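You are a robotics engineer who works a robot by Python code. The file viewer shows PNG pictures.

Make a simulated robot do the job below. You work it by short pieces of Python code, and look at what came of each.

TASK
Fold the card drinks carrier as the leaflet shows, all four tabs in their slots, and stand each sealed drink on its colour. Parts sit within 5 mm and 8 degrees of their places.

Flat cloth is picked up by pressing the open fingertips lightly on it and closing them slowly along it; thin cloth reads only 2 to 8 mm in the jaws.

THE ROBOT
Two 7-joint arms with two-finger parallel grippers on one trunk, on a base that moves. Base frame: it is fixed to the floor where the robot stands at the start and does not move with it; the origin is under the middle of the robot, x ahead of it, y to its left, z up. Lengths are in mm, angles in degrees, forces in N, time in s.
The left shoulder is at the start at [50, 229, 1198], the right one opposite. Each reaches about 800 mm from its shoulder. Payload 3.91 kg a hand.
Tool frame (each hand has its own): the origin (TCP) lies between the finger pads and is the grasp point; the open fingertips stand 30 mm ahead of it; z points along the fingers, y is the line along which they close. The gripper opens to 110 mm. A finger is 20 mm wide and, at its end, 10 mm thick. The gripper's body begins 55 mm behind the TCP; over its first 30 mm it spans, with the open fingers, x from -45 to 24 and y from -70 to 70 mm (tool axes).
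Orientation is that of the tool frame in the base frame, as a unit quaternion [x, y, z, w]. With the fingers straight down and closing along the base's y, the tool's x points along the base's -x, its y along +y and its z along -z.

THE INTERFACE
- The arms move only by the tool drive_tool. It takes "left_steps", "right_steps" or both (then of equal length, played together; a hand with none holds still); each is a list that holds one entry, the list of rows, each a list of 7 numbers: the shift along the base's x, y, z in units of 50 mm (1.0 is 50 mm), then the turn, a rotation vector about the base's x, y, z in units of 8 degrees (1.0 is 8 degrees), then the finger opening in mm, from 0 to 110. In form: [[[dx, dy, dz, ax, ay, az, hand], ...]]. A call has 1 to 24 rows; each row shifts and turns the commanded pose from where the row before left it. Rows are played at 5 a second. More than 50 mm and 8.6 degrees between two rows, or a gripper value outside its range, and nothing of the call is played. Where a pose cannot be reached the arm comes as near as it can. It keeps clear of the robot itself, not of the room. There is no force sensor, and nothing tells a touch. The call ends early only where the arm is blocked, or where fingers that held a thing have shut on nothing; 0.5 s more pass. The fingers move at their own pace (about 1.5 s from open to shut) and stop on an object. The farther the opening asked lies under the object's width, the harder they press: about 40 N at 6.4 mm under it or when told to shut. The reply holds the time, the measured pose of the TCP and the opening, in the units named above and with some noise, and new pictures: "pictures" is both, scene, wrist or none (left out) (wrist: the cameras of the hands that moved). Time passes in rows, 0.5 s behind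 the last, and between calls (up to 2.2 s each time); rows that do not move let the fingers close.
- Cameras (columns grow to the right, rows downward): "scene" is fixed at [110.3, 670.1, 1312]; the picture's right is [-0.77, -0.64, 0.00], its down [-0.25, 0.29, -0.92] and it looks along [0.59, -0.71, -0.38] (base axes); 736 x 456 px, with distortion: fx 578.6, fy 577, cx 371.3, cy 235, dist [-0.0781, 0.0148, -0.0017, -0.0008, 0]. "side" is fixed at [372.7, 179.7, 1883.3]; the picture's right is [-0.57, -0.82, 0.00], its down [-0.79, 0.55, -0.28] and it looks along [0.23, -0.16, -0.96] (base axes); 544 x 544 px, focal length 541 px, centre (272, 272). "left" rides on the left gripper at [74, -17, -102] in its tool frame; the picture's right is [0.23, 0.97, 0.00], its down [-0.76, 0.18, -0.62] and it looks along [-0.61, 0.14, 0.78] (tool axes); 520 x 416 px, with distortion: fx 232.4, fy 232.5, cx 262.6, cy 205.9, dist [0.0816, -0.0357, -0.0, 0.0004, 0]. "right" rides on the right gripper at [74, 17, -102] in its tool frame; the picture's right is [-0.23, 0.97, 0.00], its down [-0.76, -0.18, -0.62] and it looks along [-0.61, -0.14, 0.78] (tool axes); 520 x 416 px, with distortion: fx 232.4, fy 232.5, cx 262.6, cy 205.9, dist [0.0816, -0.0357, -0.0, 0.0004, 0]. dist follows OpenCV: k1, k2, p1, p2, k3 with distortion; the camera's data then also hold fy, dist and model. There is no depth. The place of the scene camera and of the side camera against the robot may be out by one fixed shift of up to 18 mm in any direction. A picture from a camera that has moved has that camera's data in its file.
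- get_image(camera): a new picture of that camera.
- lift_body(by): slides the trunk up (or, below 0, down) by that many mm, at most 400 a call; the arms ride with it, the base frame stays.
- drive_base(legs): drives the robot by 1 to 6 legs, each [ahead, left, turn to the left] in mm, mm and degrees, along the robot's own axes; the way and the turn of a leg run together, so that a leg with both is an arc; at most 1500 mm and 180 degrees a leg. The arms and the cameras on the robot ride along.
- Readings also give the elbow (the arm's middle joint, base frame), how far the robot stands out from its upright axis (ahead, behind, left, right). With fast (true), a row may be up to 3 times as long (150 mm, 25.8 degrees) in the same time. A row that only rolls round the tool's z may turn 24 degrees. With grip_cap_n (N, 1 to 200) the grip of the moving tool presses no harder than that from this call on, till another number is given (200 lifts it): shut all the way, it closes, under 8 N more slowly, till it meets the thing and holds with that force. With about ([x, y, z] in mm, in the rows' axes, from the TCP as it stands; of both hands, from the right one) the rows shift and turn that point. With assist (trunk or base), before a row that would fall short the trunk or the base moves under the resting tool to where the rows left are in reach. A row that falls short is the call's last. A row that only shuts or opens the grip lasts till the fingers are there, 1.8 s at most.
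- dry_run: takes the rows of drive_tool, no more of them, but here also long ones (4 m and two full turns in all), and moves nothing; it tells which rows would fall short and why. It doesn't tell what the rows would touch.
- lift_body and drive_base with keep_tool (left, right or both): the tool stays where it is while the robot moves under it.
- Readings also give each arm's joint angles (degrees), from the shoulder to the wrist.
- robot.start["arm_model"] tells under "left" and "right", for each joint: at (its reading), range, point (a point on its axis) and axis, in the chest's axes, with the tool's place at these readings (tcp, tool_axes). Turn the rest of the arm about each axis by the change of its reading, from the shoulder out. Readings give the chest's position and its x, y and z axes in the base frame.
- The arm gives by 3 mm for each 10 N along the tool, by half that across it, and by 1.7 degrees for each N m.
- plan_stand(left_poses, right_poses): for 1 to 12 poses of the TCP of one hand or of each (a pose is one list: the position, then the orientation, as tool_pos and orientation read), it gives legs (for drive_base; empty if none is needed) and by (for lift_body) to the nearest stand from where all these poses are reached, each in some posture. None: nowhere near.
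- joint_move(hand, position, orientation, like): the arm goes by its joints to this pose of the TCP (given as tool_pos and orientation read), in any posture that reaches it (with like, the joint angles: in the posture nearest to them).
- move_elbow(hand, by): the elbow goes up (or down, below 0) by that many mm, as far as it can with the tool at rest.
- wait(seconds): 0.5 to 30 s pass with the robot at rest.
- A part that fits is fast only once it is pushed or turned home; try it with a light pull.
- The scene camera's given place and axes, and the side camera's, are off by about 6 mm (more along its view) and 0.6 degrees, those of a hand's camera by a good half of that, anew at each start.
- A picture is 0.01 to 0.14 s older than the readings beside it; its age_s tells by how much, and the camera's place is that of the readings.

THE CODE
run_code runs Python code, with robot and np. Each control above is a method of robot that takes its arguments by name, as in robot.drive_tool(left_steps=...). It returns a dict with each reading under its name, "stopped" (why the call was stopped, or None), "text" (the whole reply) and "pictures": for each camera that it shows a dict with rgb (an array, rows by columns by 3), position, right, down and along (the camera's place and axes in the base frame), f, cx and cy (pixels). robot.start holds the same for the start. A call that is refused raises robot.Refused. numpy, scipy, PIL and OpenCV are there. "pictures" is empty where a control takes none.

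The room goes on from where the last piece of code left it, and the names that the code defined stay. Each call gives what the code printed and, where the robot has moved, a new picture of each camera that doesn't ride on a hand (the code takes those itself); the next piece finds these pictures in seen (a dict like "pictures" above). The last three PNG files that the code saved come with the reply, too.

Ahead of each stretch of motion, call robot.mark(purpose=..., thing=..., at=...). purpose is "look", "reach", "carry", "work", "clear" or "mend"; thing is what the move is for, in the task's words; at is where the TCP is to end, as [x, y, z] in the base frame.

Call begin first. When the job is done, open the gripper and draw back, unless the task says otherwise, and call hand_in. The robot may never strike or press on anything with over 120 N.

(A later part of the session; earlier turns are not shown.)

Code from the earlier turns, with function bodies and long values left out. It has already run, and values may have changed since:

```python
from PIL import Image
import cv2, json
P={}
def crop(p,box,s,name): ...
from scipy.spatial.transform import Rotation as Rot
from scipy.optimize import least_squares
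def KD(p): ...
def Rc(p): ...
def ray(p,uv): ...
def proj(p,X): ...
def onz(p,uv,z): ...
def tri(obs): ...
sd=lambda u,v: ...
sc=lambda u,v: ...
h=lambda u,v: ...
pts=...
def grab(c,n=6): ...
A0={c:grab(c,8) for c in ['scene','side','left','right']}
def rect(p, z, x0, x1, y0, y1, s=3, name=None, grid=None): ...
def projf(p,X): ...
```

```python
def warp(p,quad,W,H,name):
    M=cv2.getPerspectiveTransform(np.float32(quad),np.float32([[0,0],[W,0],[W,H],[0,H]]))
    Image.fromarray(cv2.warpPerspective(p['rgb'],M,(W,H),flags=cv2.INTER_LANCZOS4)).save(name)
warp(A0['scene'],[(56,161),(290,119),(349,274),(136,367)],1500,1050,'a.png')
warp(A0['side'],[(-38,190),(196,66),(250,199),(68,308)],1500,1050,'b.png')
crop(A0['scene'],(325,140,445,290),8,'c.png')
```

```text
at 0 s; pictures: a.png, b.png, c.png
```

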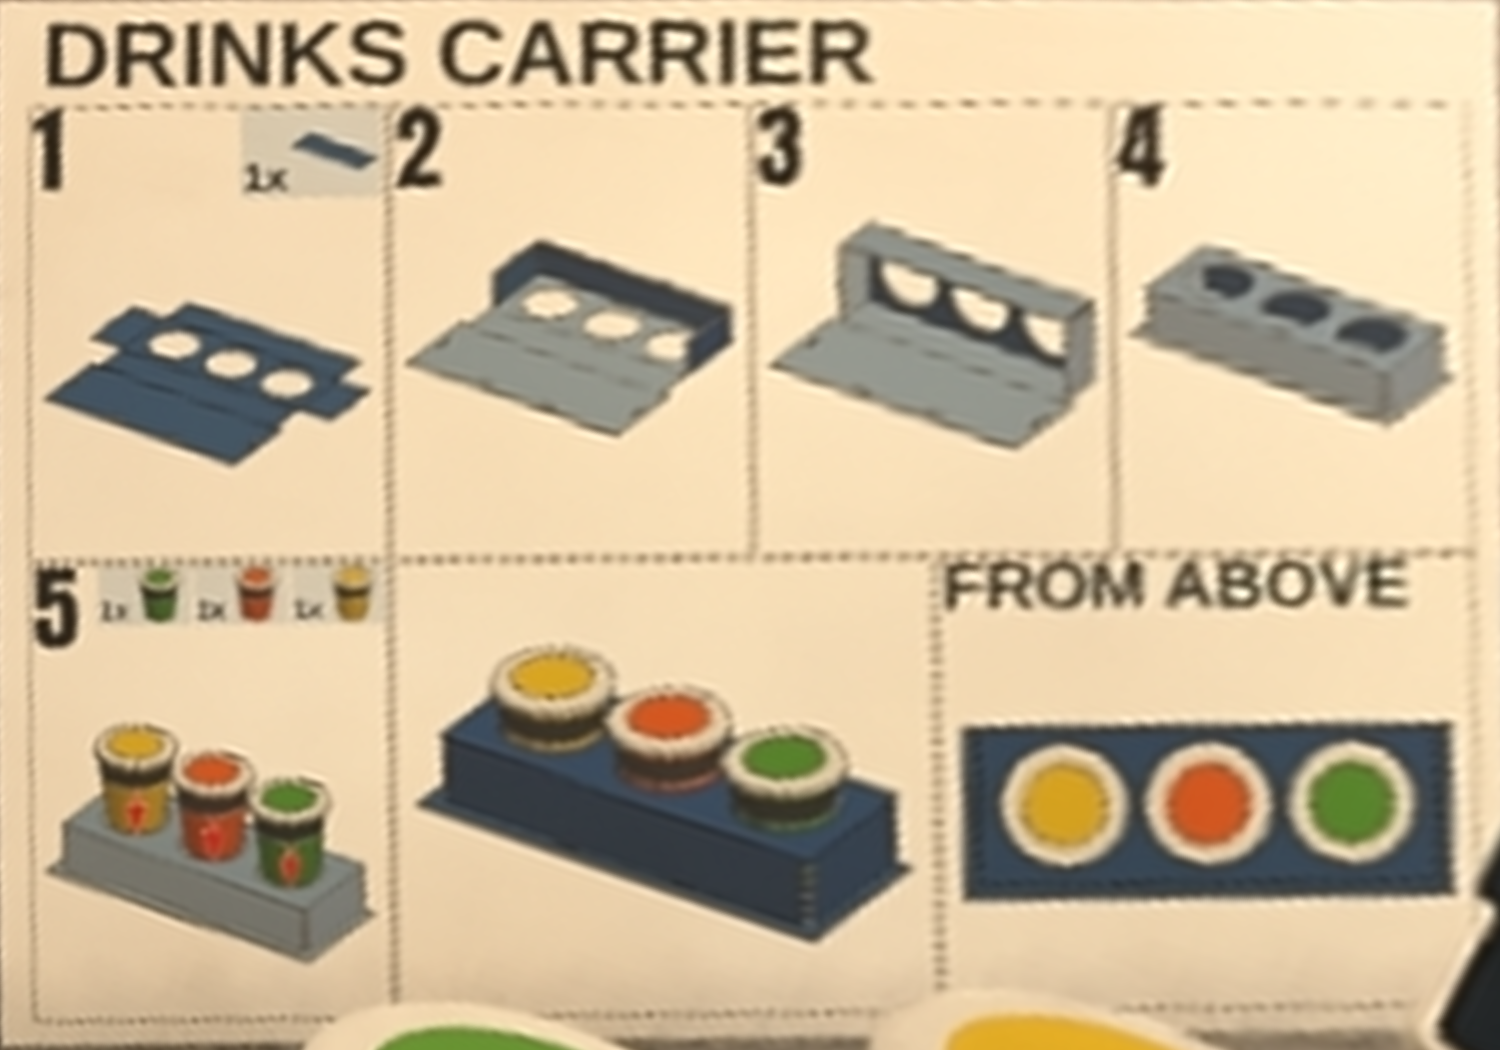

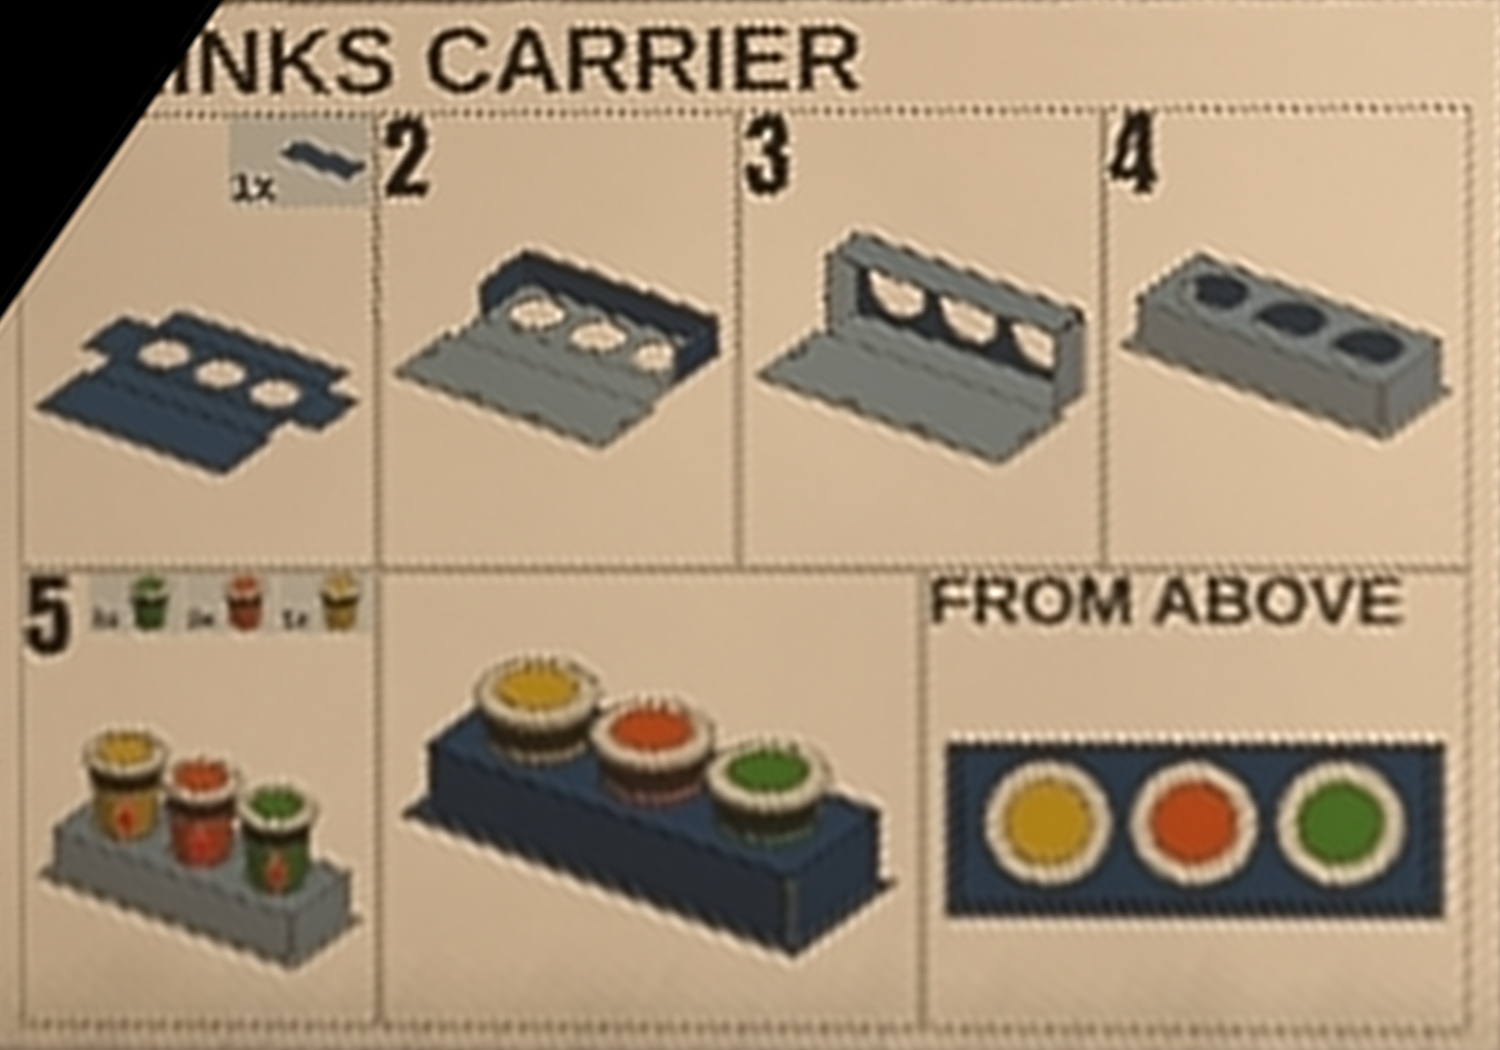

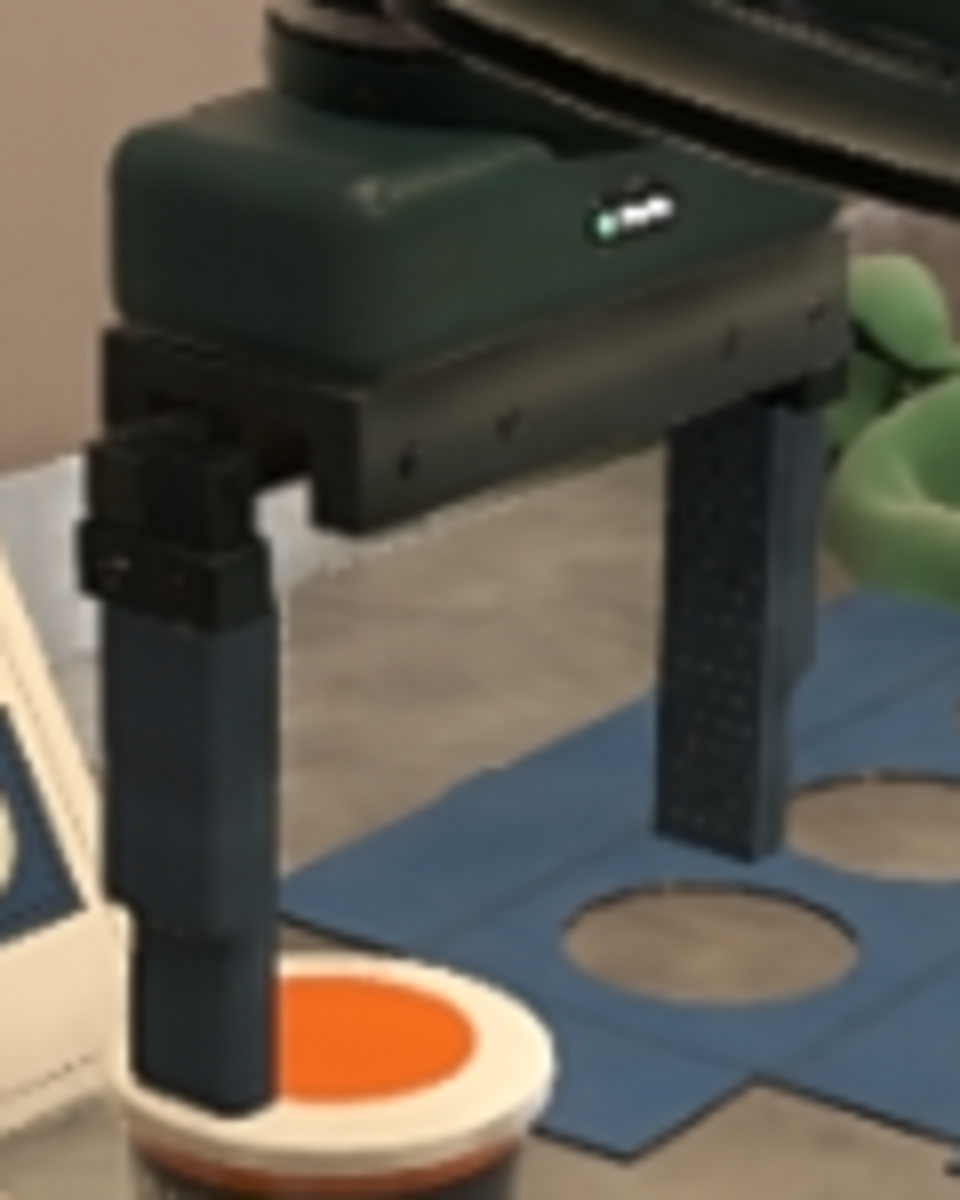

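```python
S=robot.start
def pose(r,hd): return np.array(r[hd+'_tool_pos'],float),Rot.from_quat(r[hd+'_orientation'])
def fing_lines(w):
    L=[]
    for s in(1,-1):
        a,b=s*w/2,s*(w/2+10)
        L.append([[10,a,30],[10,b,30],[-10,b,30],[-10,a,30],[10,a,30]])
        for x in(10,-10): L.append([[x,a,30],[x,a,-50]])
    return [np.array(l,float) for l in L]
def over(p,lines,box,s,name,col=(255,0,0)):
    im=Image.fromarray(p['rgb']).crop(box); im=np.array(im.resize((int(im.width*s),int(im.height*s)),Image.BICUBIC))
    for l in lines:
        l=np.array(l,float)
        if len(l)>1: l=np.concatenate([np.linspace(l[i],l[i+1],8) for i in range(len(l)-1)])
        c=(l-p['position'])@Rc(p).T
        ok=(c[:,2]>5)&((c[:,0]**2+c[:,1]**2)<2.5*c[:,2]**2)
        uv=((projf(p,l)-box[:2])*s)
        if len(l)==1 and ok[0]: cv2.circle(im,tuple(np.round(uv[0]).astype(int).tolist()),3,col,1)
        for i in range(len(l)-1):
            if ok[i] and ok[i+1]: cv2.line(im,tuple(np.round((uv[i]-.5)*16).astype(int).tolist()),tuple(np.round((uv[i+1]-.5)*16).astype(int).tolist()),col,1,cv2.LINE_AA,4)
    if name: Image.fromarray(im).save(name)
    return im
for hd,n in(('left','a.png'),('right','b.png')):
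    t,R=pose(S,hd)
    over(A0[hd],[t+R.apply(l) for l in fing_lines(110)],(80,100,440,290),4,n)
t,R=pose(S,'left')
over(A0['scene'],[t+R.apply(l) for l in fing_lines(110)],(325,140,445,290),8,'c.png');
```

```text
at 0 s; pictures: a.png, b.png, c.png
```

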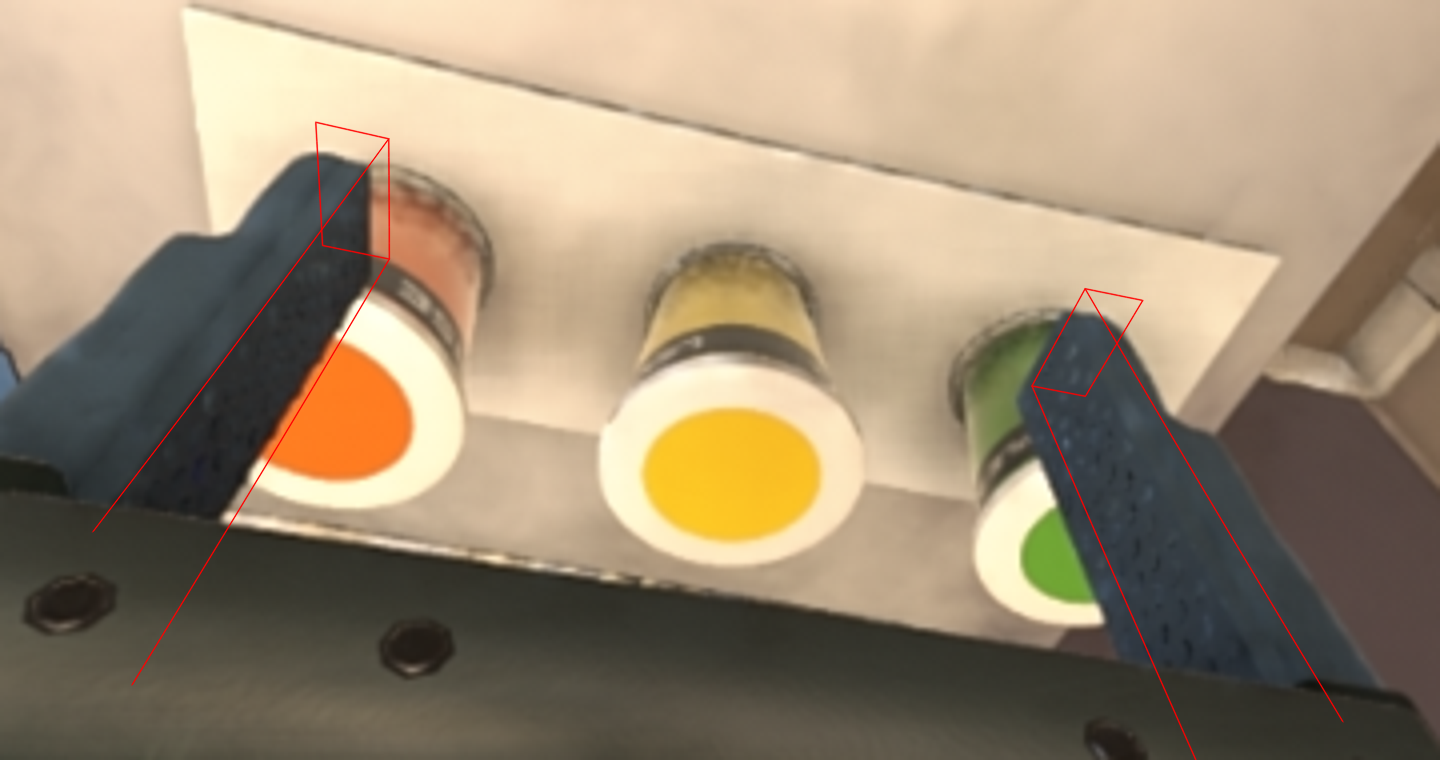

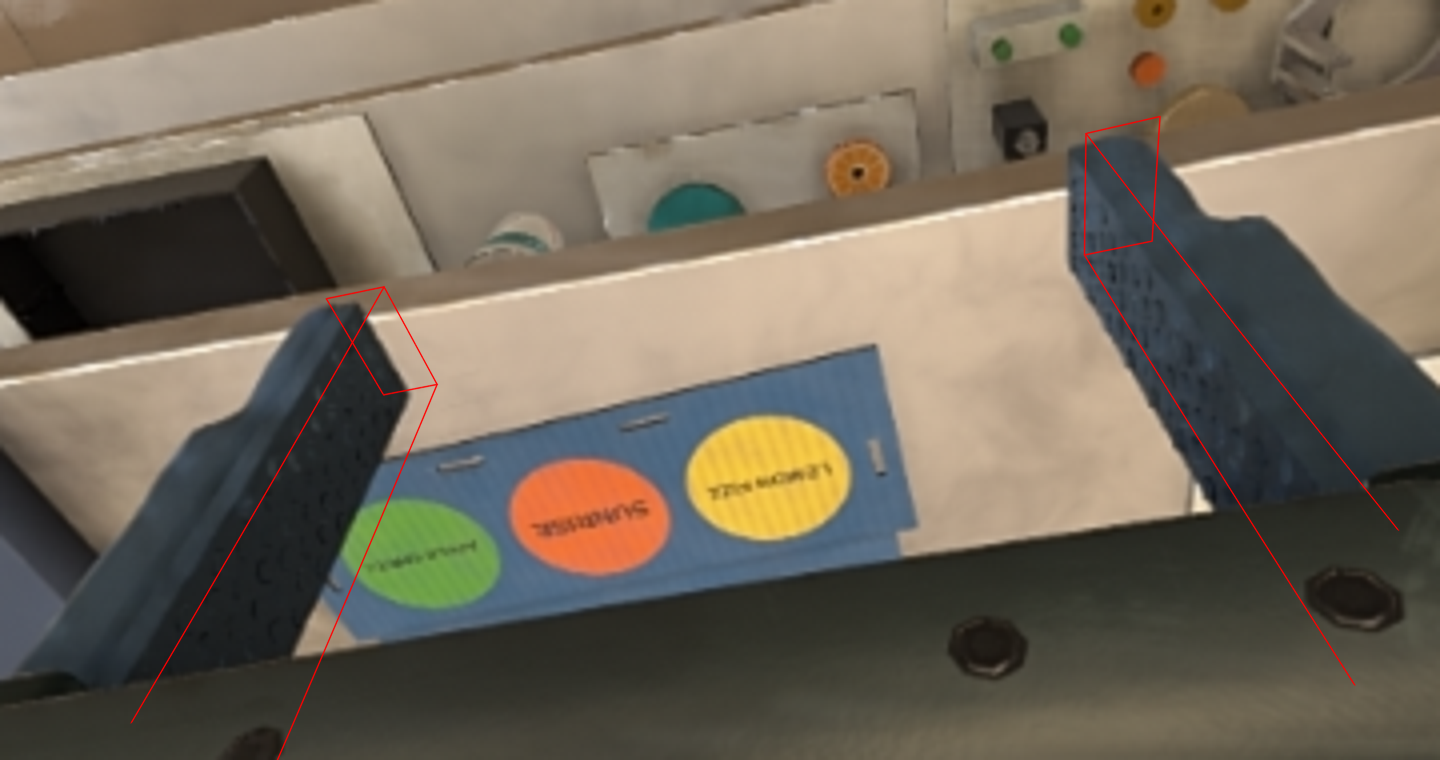

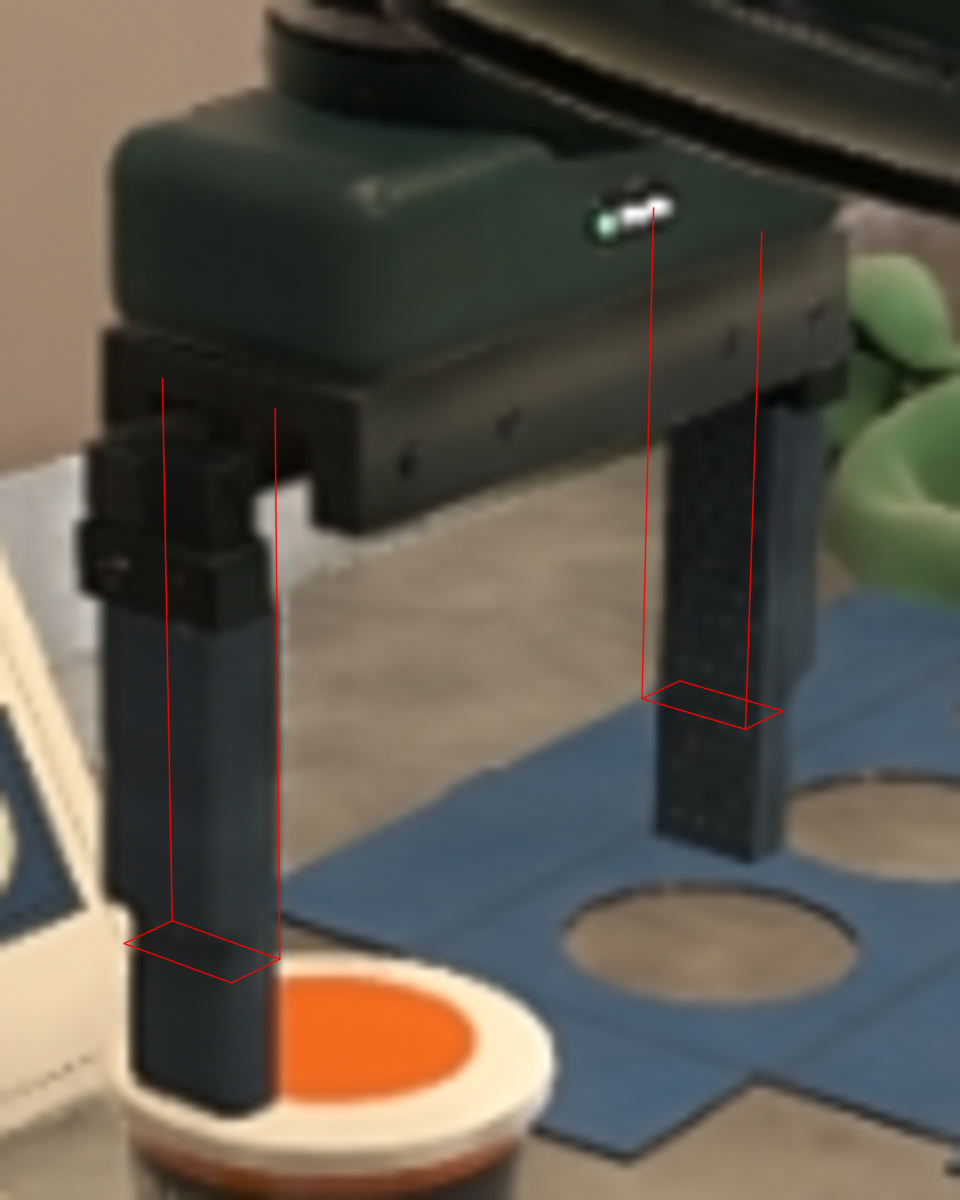

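```python
CAMS=['scene','side','left','right']
cal={c:np.zeros(6) for c in CAMS}
def fix(p,c=None,d=None):
    c=c or p['cam']; d=cal[c] if d is None else d
    b=p.get('base',p)
    R=Rc(b); U,_,Vt=np.linalg.svd(R); R=U@Vt
    q=dict(b); q['base']=b; q['cam']=c
    q['position']=b['position']+R.T@d[:3]
    R2=Rot.from_rotvec(np.radians(d[3:])).as_matrix().T@R
    q['right'],q['down'],q['along']=R2
    return q
tl,Rl=pose(S,'left'); tr,Rr=pose(S,'right')
hc=lambda u,v:(80+u/4,100+v/4); fc=lambda u,v:(325+u/8,140+v/8)
known=[('left',tl+Rl.apply([10,-55,30]),hc(371,163)),('left',tl+Rl.apply([-10,-55,30]),hc(371,281)),('left',tl+Rl.apply([10,55,30]),hc(1068,309)),('left',tl+Rl.apply([-10,55,30]),hc(1016,402)),
('right',tr+Rr.apply([10,-55,30]),hc(358,301)),('right',tr+Rr.apply([-10,-55,30]),hc(410,396)),('right',tr+Rr.apply([10,55,30]),hc(1069,148)),('right',tr+Rr.apply([-10,55,30]),hc(1068,266)),
('scene',tl+Rl.apply([-10,-55,30]),fc(654,834)),('scene',tl+Rl.apply([10,-55,30]),fc(751,864)),('scene',tl+Rl.apply([-10,65,30]),fc(128,1083)),('scene',tl+Rl.apply([10,65,30]),fc(230,1121)),('scene',tl+Rl.apply([10,55,30]),fc(277,1102))]
pts['floorNL'][2]=('right',hc(877,346)); pts['floorFL'][2]=('right',hc(917,527)); pts['yel'][2]=('right',hc(769,479)); pts['ora'][2]=('right',hc(590,518))
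pts['matNR'][2]=('left',hc(184,6)); pts['cupY'][1]=('left',hc(731,475)); pts['cupO'][2]=('left',hc(330,409))
pts['matNL']=[('side',(117.5,417.5)),('left',hc(1281,259))]
pts['cupG'].append(('left',hc(1073,553)))
pts['slot1']=[('side',sd(756,908)),('scene',sc(927,647)),('right',hc(644,422))]
pts['slot2']=[('side',sd(933,774)),('scene',sc(1026,561)),('right',hc(461,465))]
pts['slotL']=[('side',sd(476,957)),('scene',sc(667,707)),('right',hc(877,458))]
names=list(pts)
X0=np.array([tri([(P[c],uv) for c,uv in pts[k]])[0] for k in names])
def prior(d,sh):
    r=[sh/10]
    for i,c in enumerate(CAMS):
        if i<2: r+= [(d[i,:3]-Rc(A0[c])@sh)/np.array([3.5,3.5,6]),d[i,3:]/.35]
        else: r+=[d[i,:3]/np.array([2,2,3.5]),d[i,3:]/.2]
    return np.concatenate(r)
def res(x):
    d=x[:24].reshape(4,6); sh=x[24:27]; X=x[27:].reshape(-1,3)
    Q={c:fix(A0[c],c,d[i]) for i,c in enumerate(CAMS)}
    r=[prior(d,sh)]
    for c,Xk,uv in known: r.append((projf(Q[c],Xk)[0]-uv)/.7)
    for k,Xk in zip(names,X):
        for c,uv in pts[k]: r.append((projf(Q[c],Xk)[0]-uv)/.5)
    zs=np.array([X[i,2] for i,k in enumerate(names) if k[:3] not in('cup','mat')]); r.append((zs-zs.mean())/.3)
    zs=np.array([X[i,2] for i,k in enumerate(names) if k[:3]=='cup']); r.append((zs-zs.mean())/.3)
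    return np.concatenate(r)
s=least_squares(res,np.r_[np.zeros(27),X0.ravel()],loss='soft_l1')
np.set_printoptions(precision=2)
print(s.cost,s.x[:24].reshape(4,6),s.x[24:27])
sig=np.sqrt(np.diag(np.linalg.inv(s.jac.T@s.jac)))
for k,X,sg in zip(names,s.x[27:].reshape(-1,3),sig[27:].reshape(-1,3)): print(k,X,sg)
print(s.fun)
for i,c in enumerate(CAMS): cal[c]=s.x[6*i:6*i+6].copy()
```

```text
42.76291279583486 [[  0.68 -13.99  -0.45   0.5   -0.13  -0.52]
 [  3.4   -7.14  -3.64  -0.15   0.12  -0.43]
 [  2.89  -3.36  -0.64  -0.08  -0.08   0.02]
 [  2.7   -1.9    2.4    0.2    0.23  -0.04]] [ 2.47 -4.92 10.05]
floorNL [ 486.15 -120.15  860.51] [1.18 1.53 1.59]
floorNR [ 504.51 -442.71  860.47] [1.9  3.02 1.63]
floorFL [ 603.36 -114.33  860.45] [1.38 1.62 1.61]
floorFR [ 620.52 -436.64  860.49] [2.15 2.99 1.63]
deckNL [ 661.93 -123.42  860.54] [1.78 1.81 1.62]
deckNR [ 675.8  -423.95  860.48] [2.36 3.03 1.63]
flapLN [658.69 -69.68 860.52] [1.59 1.61 1.62]
flapRN [ 680.97 -474.76  860.52] [2.42 3.22 1.64]
yel [ 553.73 -183.43  860.53] [1.45 1.82 1.62]
ora [ 558.85 -278.74  860.5 ] [1.63 2.2  1.63]
gre [ 564.11 -373.51  860.51] [1.86 2.68 1.63]
cupO [614.4   85.19 958.62] [1.29 1.44 1.2 ]
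cupG [617.72 331.39 958.44] [1.8  1.68 1.22]
cupY [613.83 206.63 958.55] [1.29 0.72 1.19]
matNR [545.16  19.14 866.46] [1.29 1.3  1.86]
matNL [544.49 393.08 868.66] [1.46 2.4  3.62]
slot1 [ 504.32 -233.24  860.48] [1.39 1.97 1.62]
slot2 [ 509.18 -327.94  860.51] [1.58 2.41 1.63]
slotL [ 551.37 -128.62  860.56] [1.38 1.64 1.61]
[ 0.25 -0.49  1.   -0.17 -0.76 -0.26  1.44 -0.37 -1.5   0.22  0.08  0.78 -0.43  0.35 -1.23  1.44 -1.68 -0.18 -0.38 -0.41  0.09  1.35 -0.95  0.69  0.99  1.15
 -0.18  0.33 -0.33  1.07 -0.47 -0.34 -0.13 -0.11  0.65 -0.41 -0.58  0.9   0.68 -0.24 -0.62  0.03  0.88 -1.12 -0.63 -0.03 -0.1  -0.17 -0.18  0.77  0.58  1.
 -0.38  0.13  0.06 -0.26 -0.04 -0.08 -0.16 -0.1   0.23  0.05 -0.75 -0.55 -0.03  0.53 -0.67  0.24 -0.32 -0.1   0.13 -0.31 -0.01  0.32 -0.34  0.08 -1.16  0.46
 -0.33  0.78 -0.53  0.55  0.46 -0.76 -0.51 -1.06  0.26 -0.31  1.13 -1.33  0.05 -0.21 -0.24  0.29  0.33 -0.05  0.23 -0.11  0.47 -0.36  0.35 -0.    0.2  -0.03
 -0.03 -0.08  0.2  -0.12 -0.13  0.15  0.15 -0.79  0.41 -3.59  0.89 -4.85 -0.62  0.53 -1.83 -0.29 -1.76 13.35 -0.86  0.59  1.01 -0.02  1.11  1.11  1.23  0.07
  0.28 -0.13  1.18  0.08  0.43 -0.18  0.22  0.36 -0.1   0.09 -0.17  0.47  0.05  0.09 -0.37  0.1  -0.07  0.28 -0.35  0.21 -0.41 -0.27  0.58 -0.05 -0.36  0.03
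 -0.12 -0.18 -0.07  0.11 -0.08  0.04  0.05  0.09 -0.03  0.03 -0.09  0.02  0.19  0.27 -0.32  0.05]
at 0 s; pictures: none, as the robot has not moved
```

```python
from scipy.ndimage import map_coordinates, gaussian_filter1d
G=dict(x=612.,y=-275.5,z=860.5,yaw=3.1,FW=161.5,FD=117.,H=56.,D=103.,W=149.5,F=53.,E=53.,hr=36.5,pit=95.2,dr=41.,du=52.5,hu=51.5,eg=1.5,su=103.,sv=149.5,t=2.5,a=0.,b=0.,c=0.,dL=0.,dR=0.,rx=0.,ry=0.)
def Ry(a): return Rot.from_euler('y',a,degrees=True)
def Rx(a): return Rot.from_euler('x',a,degrees=True)
def Rz(a): return Rot.from_euler('z',a,degrees=True)
def frames(g):
    # frames at mid-thickness; u away from robot, v left, w = printed (inner) side
    R0=Rz(g['yaw'])*Ry(g['ry'])*Rx(g['rx']); o0=np.array([g['x'],g['y'],g['z']-g['t']/2])
    R1=R0*Ry(-g['a']); o1=o0
    R2=R1*Ry(-g['b']); o2=o1+R1.apply([g['H'],0,0])
    R3=R2*Ry(-g['c']); o3=o2+R2.apply([g['D'],0,0])
    RL=R2*Rx(g['dL']); oL=o2+R2.apply([0,g['W'],0])
    RR=R2*Rx(-g['dR']); oR=o2+R2.apply([0,-g['W'],0])
    return dict(floor=(o0,R0),wall=(o1,R1),deck=(o2,R2),front=(o3,R3),L=(oL,RL),R=(oR,RR))
def seg(a,b,n=None,m=.0):
    a=np.array(a,float);b=np.array(b,float); return a+(b-a)*np.linspace(m,1-m,n or 2)[:,None]
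def circ(c,r,n=33): th=np.linspace(0,2*np.pi,n); return np.stack([c[0]+r*np.cos(th),c[1]+r*np.sin(th)],1)
def edges2d(g,m=.06):
    FW,FD,H,D,W,F,E,eg=[g[k] for k in 'FW FD H D W F E eg'.split()]
    e={}
    e['fl_near']=('floor',seg([-FD,FW],[-FD,-FW],30,m/3))
    for s,n in((1,'L'),(-1,'R')):
        e['fl_'+n]=('floor',seg([-FD,s*FW],[0,s*FW],12,m))
        e['wall_'+n]=('wall',seg([0,s*W],[H,s*W],6,m*2))
        e['front_'+n]=('front',seg([0,s*(W-g.get('fg',0))],[F,s*(W-g.get('fg',0))],6,m*2))
        e[n+'_near']=(n,seg([eg,0],[eg,s*E],6,m*2)); e[n+'_far']=(n,seg([D-eg,0],[D-eg,s*E],6,m*2))
        e[n+'_tip1']=(n,seg([eg,s*E],[D/2-10,s*E],5,m*2)); e[n+'_tip2']=(n,seg([D/2+10,s*E],[D-eg,s*E],5,m*2))
        e['front_tip'+n]=('front',seg([F,s*W],[F,s*(g['pit']/2+10)],9,m))
    e['front_tipM']=('front',seg([F,g['pit']/2-10],[F,-g['pit']/2+10],8,m))
    for i in(-1,0,1):
        e[f'hole{i}']=('deck',circ([g['hu'],i*g['pit']],g['hr']))
        e[f'disc{i}']=('floor',circ([-g['du'],i*g['pit']],g['dr']))
    return e
def to3(fr,pn,uv,w):
    o,R=fr[pn]; uv=np.atleast_2d(uv); return o+R.apply(np.c_[uv,np.full(len(uv),w)])
def edges3d(g,m=.06,w=None):
    fr=frames(g); return {k:to3(fr,pn,uv,g['t']/2 if w is None else w) for k,(pn,uv) in edges2d(g,m).items()}
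def wire(g,w=None):
    fr=frames(g); w=g['t']/2 if w is None else w
    L=list(edges3d(g,0,w).values()); W,D,E,F=g['W'],g['D'],g['E'],g['F']
    L+=[to3(fr,'floor',[[0,g['FW']],[0,-g['FW']]],w),to3(fr,'deck',[[0,W],[0,-W],[D,-W],[D,W],[0,W]],w)]
    for s,n in((1,'L'),(-1,'R')):
        L.append(to3(fr,n,[[D/2-10,s*E],[D/2-10,s*(E+2.5)],[D/2+10,s*(E+2.5)],[D/2+10,s*E]],w))
        v=s*g['pit']/2
        L.append(to3(fr,'front',[[F,v-10],[F+2.5,v-10],[F+2.5,v+10],[F,v+10]],w))
        bx=np.array([[-1,-1],[1,-1],[1,1],[-1,1],[-1,-1]])
        L.append(to3(fr,'floor',bx*[2.3,12.5]+[-g['su'],v],g['t']/2)); L.append(to3(fr,'floor',bx*[12.5,2.3]+[-g['du'],s*g['sv']],g['t']/2))
    return L
def samp(p,uv):
    im=p.get('rgbf',p['rgb']).astype(np.float32)
    return np.stack([map_coordinates(im[...,k],[uv[...,1]-.5,uv[...,0]-.5],order=1,mode='nearest') for k in range(3)],-1)
def isblue(c): return (c[...,2]>c[...,0]*1.15+4)&(c.sum(-1)>170)
def meas_edges(p,E3,rng=3.,keys=None,test=None):
    out={}
    for k,X in E3.items():
        if keys and not any(k.startswith(q) for q in keys): continue
        uv=projf(p,X); tg=np.gradient(uv,axis=0); tg/=np.linalg.norm(tg,axis=1)[:,None]+1e-9; nr=tg[:,::-1]*[1,-1]
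        ss=np.arange(-rng-2,rng+2.01,.25); C=samp(p,uv[:,None]+nr[:,None]*ss[None,:,None])
        hh,ww=p['rgb'].shape[:2]; idx=[];pt=[];nn=[]
        cz=(X-p['position'])@Rc(p).T
        for i in range(len(X)):
            if not(4<uv[i,0]<ww-4 and 4<uv[i,1]<hh-4) or cz[i,2]<10 or np.hypot(*cz[i,:2])>1.5*cz[i,2]: continue
            c0,c1=C[i,:4].mean(0),C[i,-4:].mean(0)
            if test is None:
                if isblue(c0)==isblue(c1): continue
                oth=c1 if isblue(c0) else c0
                if oth.sum()<260: continue
            elif not test(c0,c1): continue
            d=c1-c0; f=(C[i]-c0)@d/(d@d); gr=gaussian_filter1d(f,2,order=1); j=np.argmax(gr)
            if j<5 or j>len(ss)-6: continue
            wj=np.maximum(gr[j-4:j+5]-gr[j]*.5,0); s0=(ss[j-4:j+5]*wj).sum()/wj.sum()
            idx.append(i);pt.append(uv[i]+nr[i]*s0);nn.append(nr[i])
        if idx: out[k]=(np.array(idx),np.array(pt),np.array(nn))
    return out
def eres(p,E3,M):
    if not M: return np.zeros(0)
    X=np.concatenate([E3[k][m[0]] for k,m in M.items()]); pt=np.concatenate([m[1] for m in M.values()]); nn=np.concatenate([m[2] for m in M.values()])
    return ((projf(p,X)-pt)*nn).sum(1)
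pts['cupO']=pts['cupO'][:2]; pts['cupG']=pts['cupG'][:2]
on=['cupO','cupG','cupY','matNR','matNL']; Xo=np.array([s.x[27:].reshape(-1,3)[names.index(k)] for k in on])
gk='x y z yaw FW FD H W F E hr pit dr du hu eg'.split()
x=np.r_[s.x[:27],[G[k] for k in gk],Xo.ravel()]
G0=dict(G)
for it in range(3):
    g=dict(G,**dict(zip(gk,x[27:27+len(gk)]))); E3=edges3d(g)
    M={c:meas_edges(fix(A0[c],c,x[6*i:6*i+6]),E3,2.) for i,c in enumerate(CAMS)}
    def res2(x):
        d=x[:24].reshape(4,6); sh=x[24:27]; g=dict(G,**dict(zip(gk,x[27:27+len(gk)]))); X=x[27+len(gk):].reshape(-1,3)
        Q={c:fix(A0[c],c,d[i]) for i,c in enumerate(CAMS)}; E3=edges3d(g)
        r=[prior(d,sh),[(g[k]-G0[k])/5 for k in gk]]
        for c,Xk,uv in known: r.append((projf(Q[c],Xk)[0]-uv)/.7)
        for k,Xk in zip(on,X):
            for c,uv in pts[k]: r.append((projf(Q[c],Xk)[0]-uv)/.6)
        fr=frames(g)
        for k,uvv in(('floorFL',[0,g['FW']]),('floorFR',[0,-g['FW']])):
            for c,uv in pts[k]: r.append((projf(Q[c],to3(fr,'floor',uvv,1.2))[0]-uv)/.6)
        r.append((X[:3,2]-X[:3,2].mean())/.3); r.append([(X[3,2]-X[4,2])/.3])
        for c in CAMS: r.append(eres(Q[c],E3,M[c])/.7)
        return np.concatenate(r)
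    s2=least_squares(res2,x,loss='soft_l1'); x=s2.x
    print(s2.cost,{c:sum(len(m[0]) for m in M[c].values()) for c in CAMS})
for i,c in enumerate(CAMS): cal[c]=x[6*i:6*i+6].copy()
G.update(dict(zip(gk,x[27:27+len(gk)].tolist())))
print(cal,{k:round(v,2) for k,v in G.items()},x[27+len(gk):].reshape(-1,3))
over(fix(A0['side']),wire(G),(250,70,500,310),5,'a.png');over(fix(A0['scene']),wire(G),(340,190,600,320),6,'b.png');over(fix(A0['right']),wire(G),(150,170,320,270),8,'c.png');
```

```text
102.97515998186468 {'scene': 272, 'side': 315, 'left': 43, 'right': 130}
105.0786131090303 {'scene': 274, 'side': 321, 'left': 44, 'right': 131}
105.19940412996363 {'scene': 274, 'side': 321, 'left': 44, 'right': 131}
{'scene': array([ -0.36, -13.13,   2.22,   0.55,  -0.01,  -0.42]), 'side': array([ 5.59, -2.5 , -7.84,  0.04,  0.02, -0.45]), 'left': array([ 2.77, -2.45, -0.54,  0.24, -0.03,  0.07]), 'right': array([ 3.04, -1.34,  2.47,  0.4 ,  0.11, -0.06])} {'x': 611.2, 'y': -276.76, 'z': 859.45, 'yaw': 3.01, 'FW': 163.02, 'FD': 118.27, 'H': 55.76, 'D': 103.0, 'W': 150.98, 'F': 55.86, 'E': 53.68, 'hr': 35.58, 'pit': 95.25, 'dr': 41.05, 'du': 52.57, 'hu': 51.75, 'eg': 1.41, 'su': 103.0, 'sv': 149.5, 't': 2.5, 'a': 0.0, 'b': 0.0, 'c': 0.0, 'dL': 0.0, 'dR': 0.0, 'rx': 0.0, 'ry': 0.0} [[611.73  84.41 959.97]
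 [614.11 333.05 959.99]
 [612.2  206.59 959.92]
 [544.23  19.46 866.88]
 [543.87 394.59 866.87]]
at 0 s; pictures: a.png, b.png, c.png
```

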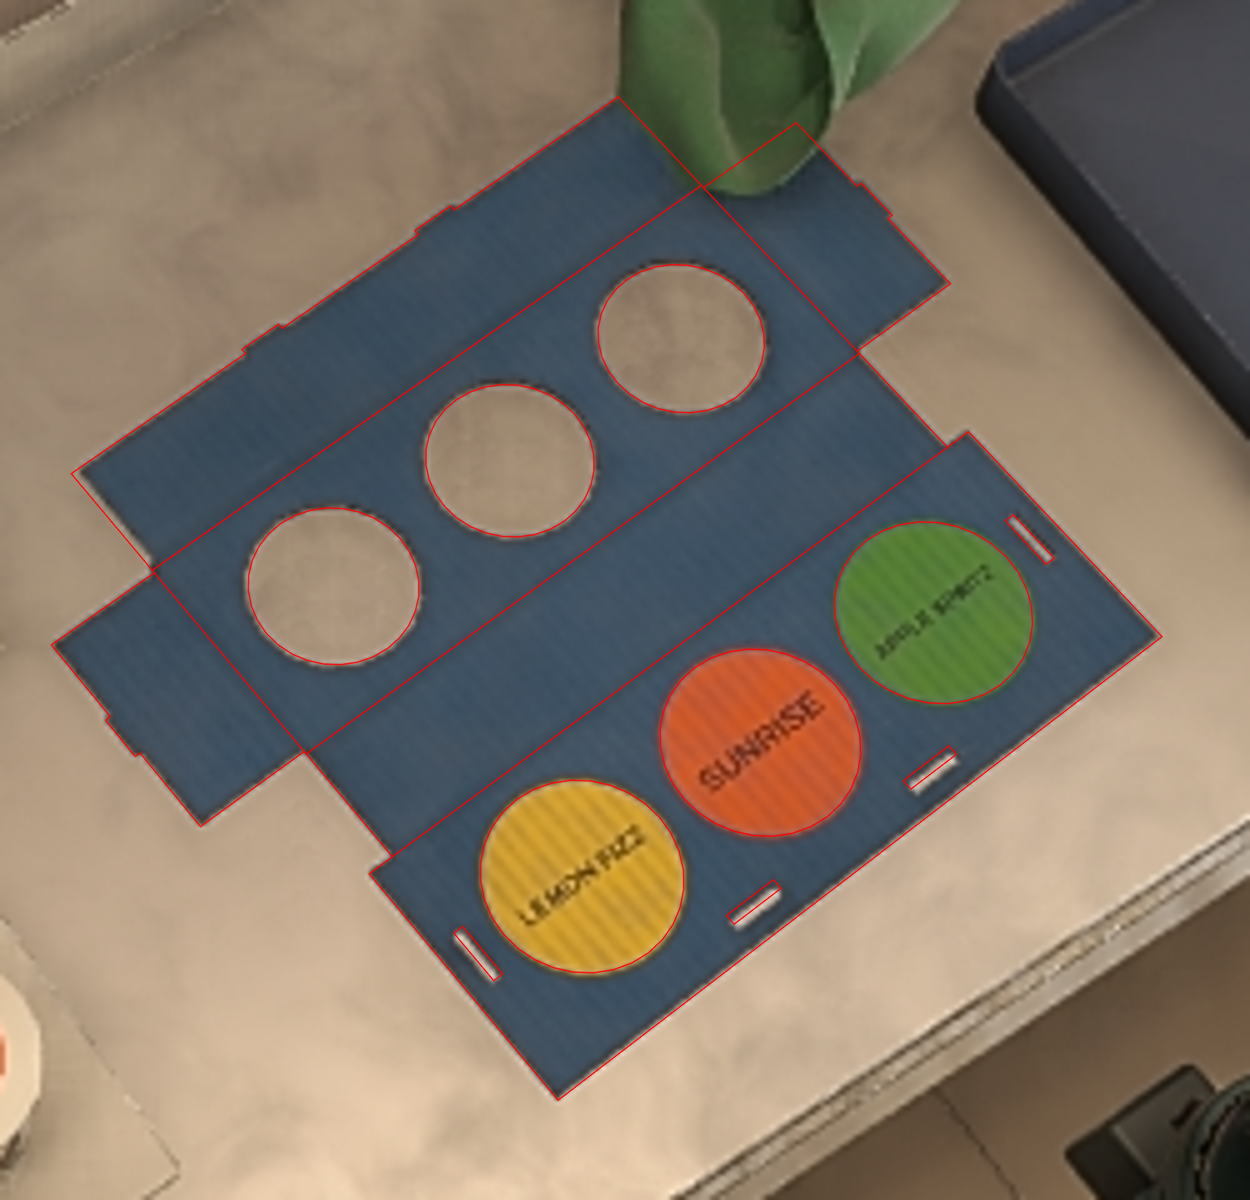

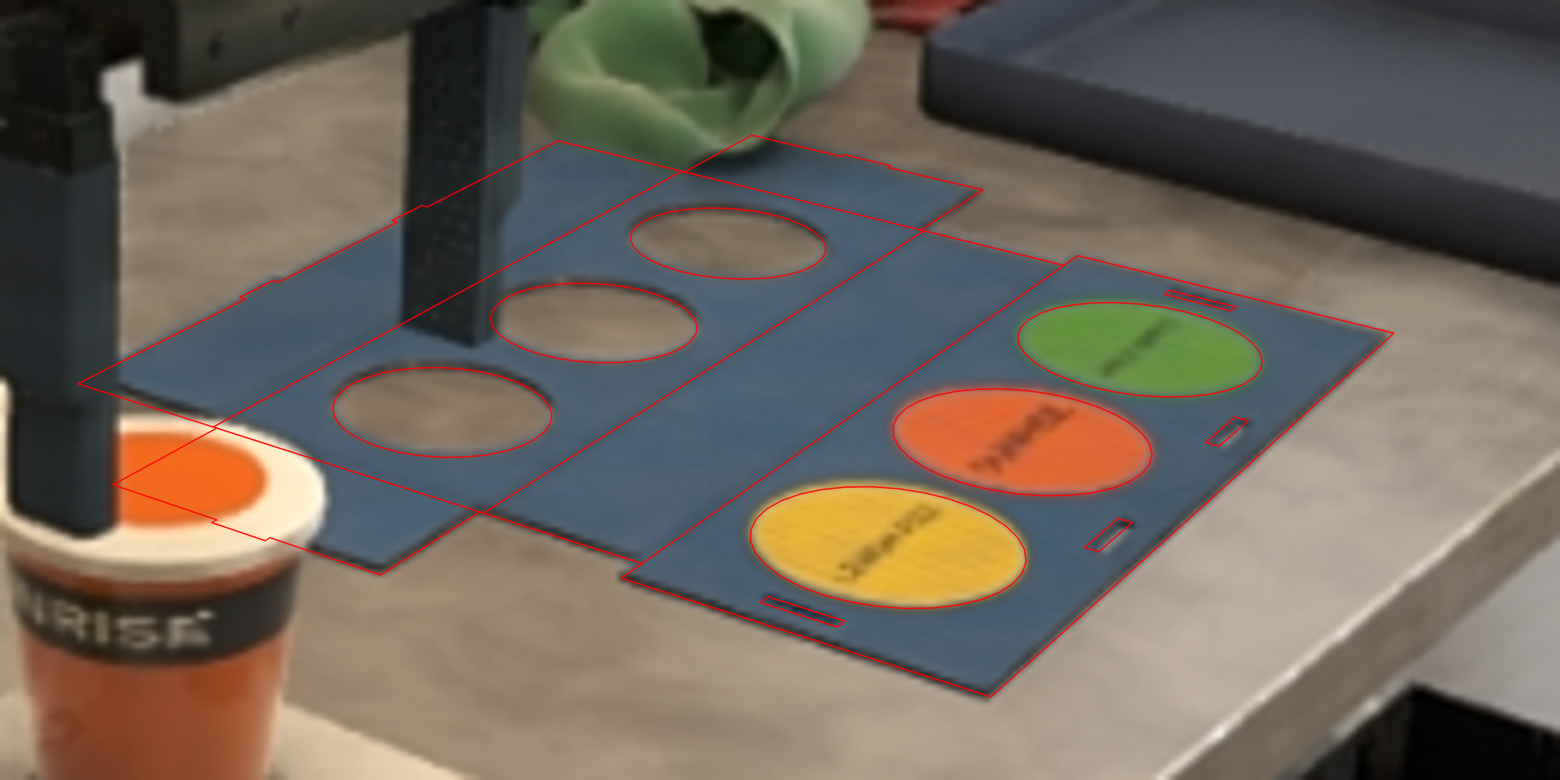

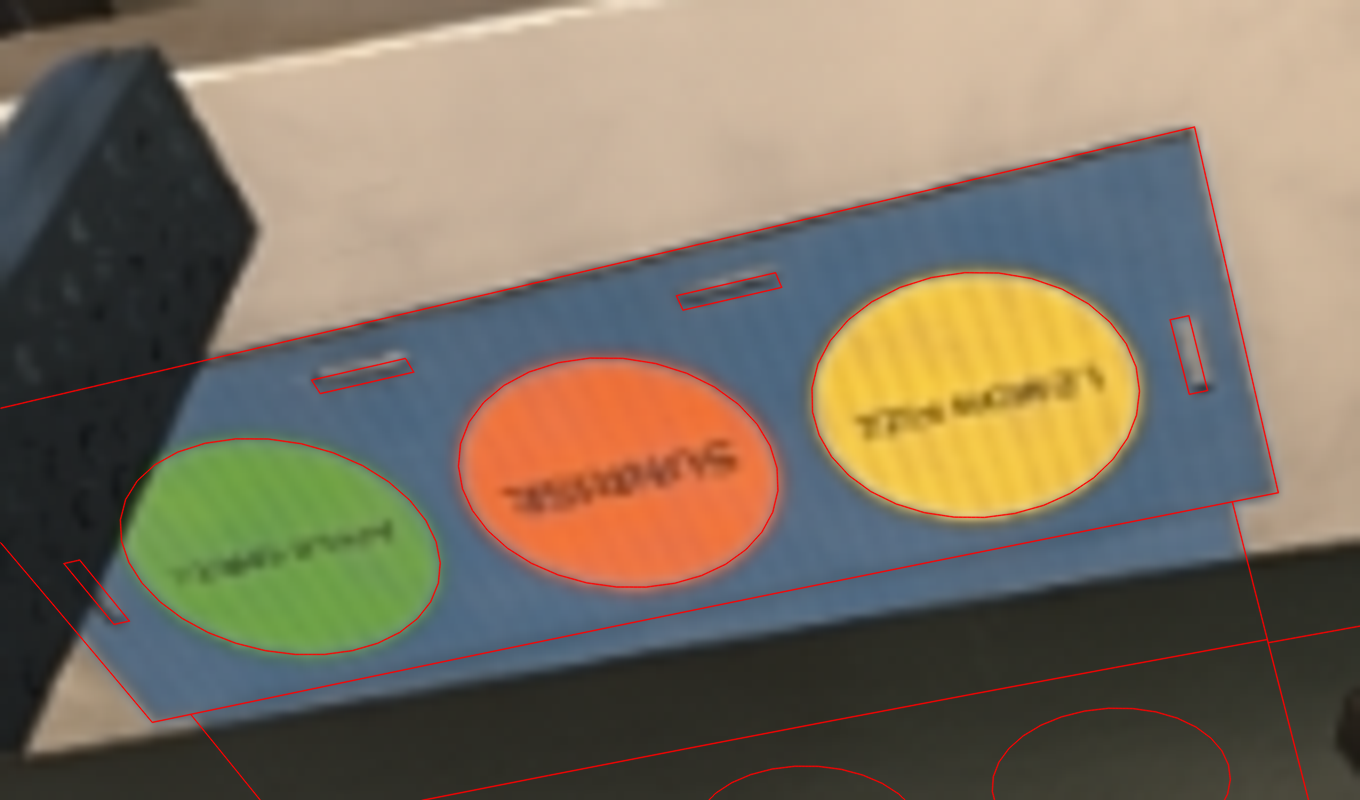

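```python
Qs=fix(A0['side']);Qc=fix(A0['scene'])
for n,uv,z in[('edge1',sd(680,1195),858),('edge2',sd(1245,820),858),('knee',(420,413),400),('knee',(420,413),550),('cloth near',(398,109),870),('cloth left',(374,80),885),('tray',sd(978,105),860),('tray2',sd(1245,435),860),('leafBR',(250,199),858),('leafBL',(68,308),858)]: print(n,onz(Qs,uv,z))
print('leafTR',tri([(Qs,(196,66)),(Qc,(290,119))]))
print('tray top',tri([(Qs,sd(1000,50)),(Qc,sc(778,232))]))
AM=S['arm_model']
def fk(hd,q,chest=np.array([0,0,1198.])):
    m=AM[hd]; R=Rot.identity(); t=np.zeros(3); pts_=[]
    for i in range(7):
        p=np.array(m['point'][i]);a=np.array(m['axis'][i]);a=a/np.linalg.norm(a)
        pts_.append(R.apply(p)+t+chest)
        r=Rot.from_rotvec(a*np.radians(q[i]-m['at'][i]))
        t=R.apply(p-r.apply(p))+t; R=R*r
    return R.apply(m['tcp'])+t+chest,R*Rot.from_matrix(np.array(m['tool_axes']).T),np.array(pts_)
def ik(hd,p,R,chest,q0=None):
    m=AM[hd]; q0=np.array(m['at'] if q0 is None else q0,float); lo,hi=np.array(m['range']).T
    def f(q):
        t,Rq,_=fk(hd,q,chest); return np.r_[t-p,(Rq*R.inv()).as_rotvec()*300,(q-q0)*.01]
    s=least_squares(f,np.clip(q0,lo+3.1,hi-3.1),bounds=(lo+3,hi-3)); return s.x,np.linalg.norm(s.fun[:6])
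DOWN=Rot.from_quat([0,1,0,0])
tests={'left':[([670,-95,888],DOWN),([715,-160,890],DOWN),([510,-80,888],Rx(-30)*Rz(-90)*DOWN),([614,333,945],Rz(-90)*DOWN),([614,333,945],Rz(90)*DOWN),([524,-355,940],Rz(-90)*DOWN),([524,-355,1060],Rz(-90)*DOWN),([514,-165,940],Rz(-90)*DOWN)],
'right':[([725,-370,890],DOWN),([690,-410,888],DOWN),([735,-320,888],Rz(93)*DOWN),([735,-320,888],Rz(-87)*DOWN),([580,-320,990],Rz(93)*DOWN),([480,-300,948],Rz(93)*DOWN),([480,-300,948],DOWN)]}
for ch in([130,-240,1198],[110,-220,1198]):
    print(ch)
    for hd in tests:
        for p,R in tests[hd]:
            q,e=ik(hd,np.array(p,float),R,np.array(ch,float)); print(hd,p,q.round(0),round(e,1),fk(hd,q,np.array(ch,float))[2][3].round(0))
r=robot.plan_stand(left_poses=[list(p)+R.as_quat().tolist() for i,(p,R) in enumerate(tests['left']) if i!=4],right_poses=[list(p)+R.as_quat().tolist() for i,(p,R) in enumerate(tests['right']) if i!=3]); print(r['text'])
```

```text
edge1 [ 427.44 -136.91  858.  ]
edge2 [ 421.1  -421.73  858.  ]
knee [ 177.32 -176.45  400.  ]
knee [ 196.67 -141.11  550.  ]
cloth near [ 760.4  -423.96  870.  ]
cloth left [ 840.12 -416.44  885.  ]
tray [ 740.85 -544.18  860.  ]
tray2 [ 552.47 -534.94  860.  ]
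leafBR [770.08 -46.9  858.  ]
leafBL [778.62 373.56 858.  ]
leafTR (array([ 914.08,  -49.07, 1124.92]), array([1.5, 1.5]))
tray top (array([ 744.84, -550.2 ,  888.64]), array([1.69, 1.69]))
[130, -240, 1198]
left [670, -95, 888] [  91.   24. -115.   74.  -82.   67. -132.] 0.0 [ 471.   98. 1194.]
left [715, -160, 890] [  87.    8. -112.   51.  -77.   71. -139.] 0.0 [ 489.   14. 1175.]
left [510, -80, 888] [ 105.   43. -144.  124. -124.   20. -169.] 64.5 [ 411.  192. 1244.]
left [614, 333, 945] [  65.   51. -144.    5. -161.  -73. -154.] 207.0 [ 358.  222. 1096.]
left [614, 333, 945] [  99.   64. -120.   56.  -74.   74. -101.] 0.0 [ 333.  259. 1212.]
left [524, -355, 940] [  95.   -6. -107.   90.  -90.   72. -169.] 44.1 [ 486.  -61. 1218.]
left [524, -355, 1060] [  93.   -3.  -84.   91.  -90.   95. -169.] 49.2 [ 488.  -50. 1217.]
left [514, -165, 940] [ 116.   15. -133.  120.  -90.   48. -169.] 44.9 [ 459.   53. 1319.]
right [725, -370, 890] [  76.   15.  -85.   52. -101.   82. -143.] 0.0 [ 475. -531. 1125.]
right [690, -410, 888] [  74.   27.  -85.   68. -103.   83. -139.] 0.0 [ 454. -592. 1120.]
right [735, -320, 888] [ 106.    7. -144.   91. -103.   34. -169.] 152.2 [ 482. -494. 1267.]
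right [735, -320, 888] [  76.    5.  -84.   40. -103.   82.  -58.] 0.0 [ 481. -475. 1123.]
right [580, -320, 990] [ 123.   13. -136.  118.  -90.   44. -169.] 98.0 [ 443. -524. 1354.]
right [480, -300, 948] [ 114.   16. -127.  123.  -90.   54. -169.] 33.2 [ 462. -537. 1309.]
right [480, -300, 948] [  72.   28.  -84.  118. -105.   95.  -92.] 0.0 [ 450. -598. 1115.]
[110, -220, 1198]
left [670, -95, 888] [  90.   18. -114.   66.  -80.   68. -135.] 0.0 [ 460.   90. 1188.]
left [715, -160, 890] [  85.    0. -111.   36.  -76.   73. -145.] 0.0 [ 468.  -10. 1162.]
left [510, -80, 888] [ 106.   38. -144.  121. -120.   17. -169.] 62.0 [ 406.  191. 1252.]
left [614, 333, 945] [  66.   48. -144.    5. -161.  -73. -152.] 212.2 [ 349.  233. 1095.]
left [614, 333, 945] [  98.   60. -120.   54.  -73.   74.  -99.] 0.0 [ 331.  268. 1212.]
left [524, -355, 940] [  95.   -9. -108.   86.  -90.   71. -169.] 58.1 [ 463.  -57. 1218.]
left [524, -355, 1060] [  95.   -6.  -86.   87.  -90.   93. -169.] 64.2 [ 465.  -44. 1225.]
left [514, -165, 940] [ 113.   13. -130.  115.  -90.   51. -169.] 53.3 [ 446.   64. 1306.]
right [725, -370, 890] [  76.   13.  -85.   43. -100.   81. -150.] 0.0 [ 458. -500. 1128.]
right [690, -410, 888] [  74.   26.  -84.   61. -102.   82. -144.] 0.0 [ 437. -567. 1122.]
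right [735, -320, 888] [ 105.    9. -144.   90. -106.   34. -169.] 163.6 [ 462. -486. 1261.]
right [735, -320, 888] [  77.    1.  -84.   28. -101.   81.  -66.] 0.0 [ 463. -437. 1129.]
right [580, -320, 990] [ 127.   11. -144.  118.  -92.   36. -169.] 109.0 [ 414. -494. 1370.]
right [480, -300, 948] [ 120.   13. -136.  124.  -90.   44. -169.] 46.3 [ 431. -505. 1340.]
right [480, -300, 948] [  73.   32.  -83.  116. -104.   95.  -97.] 0.0 [ 423. -595. 1119.]
legs: None
by: None
at 0 s; pictures: scene, side
```

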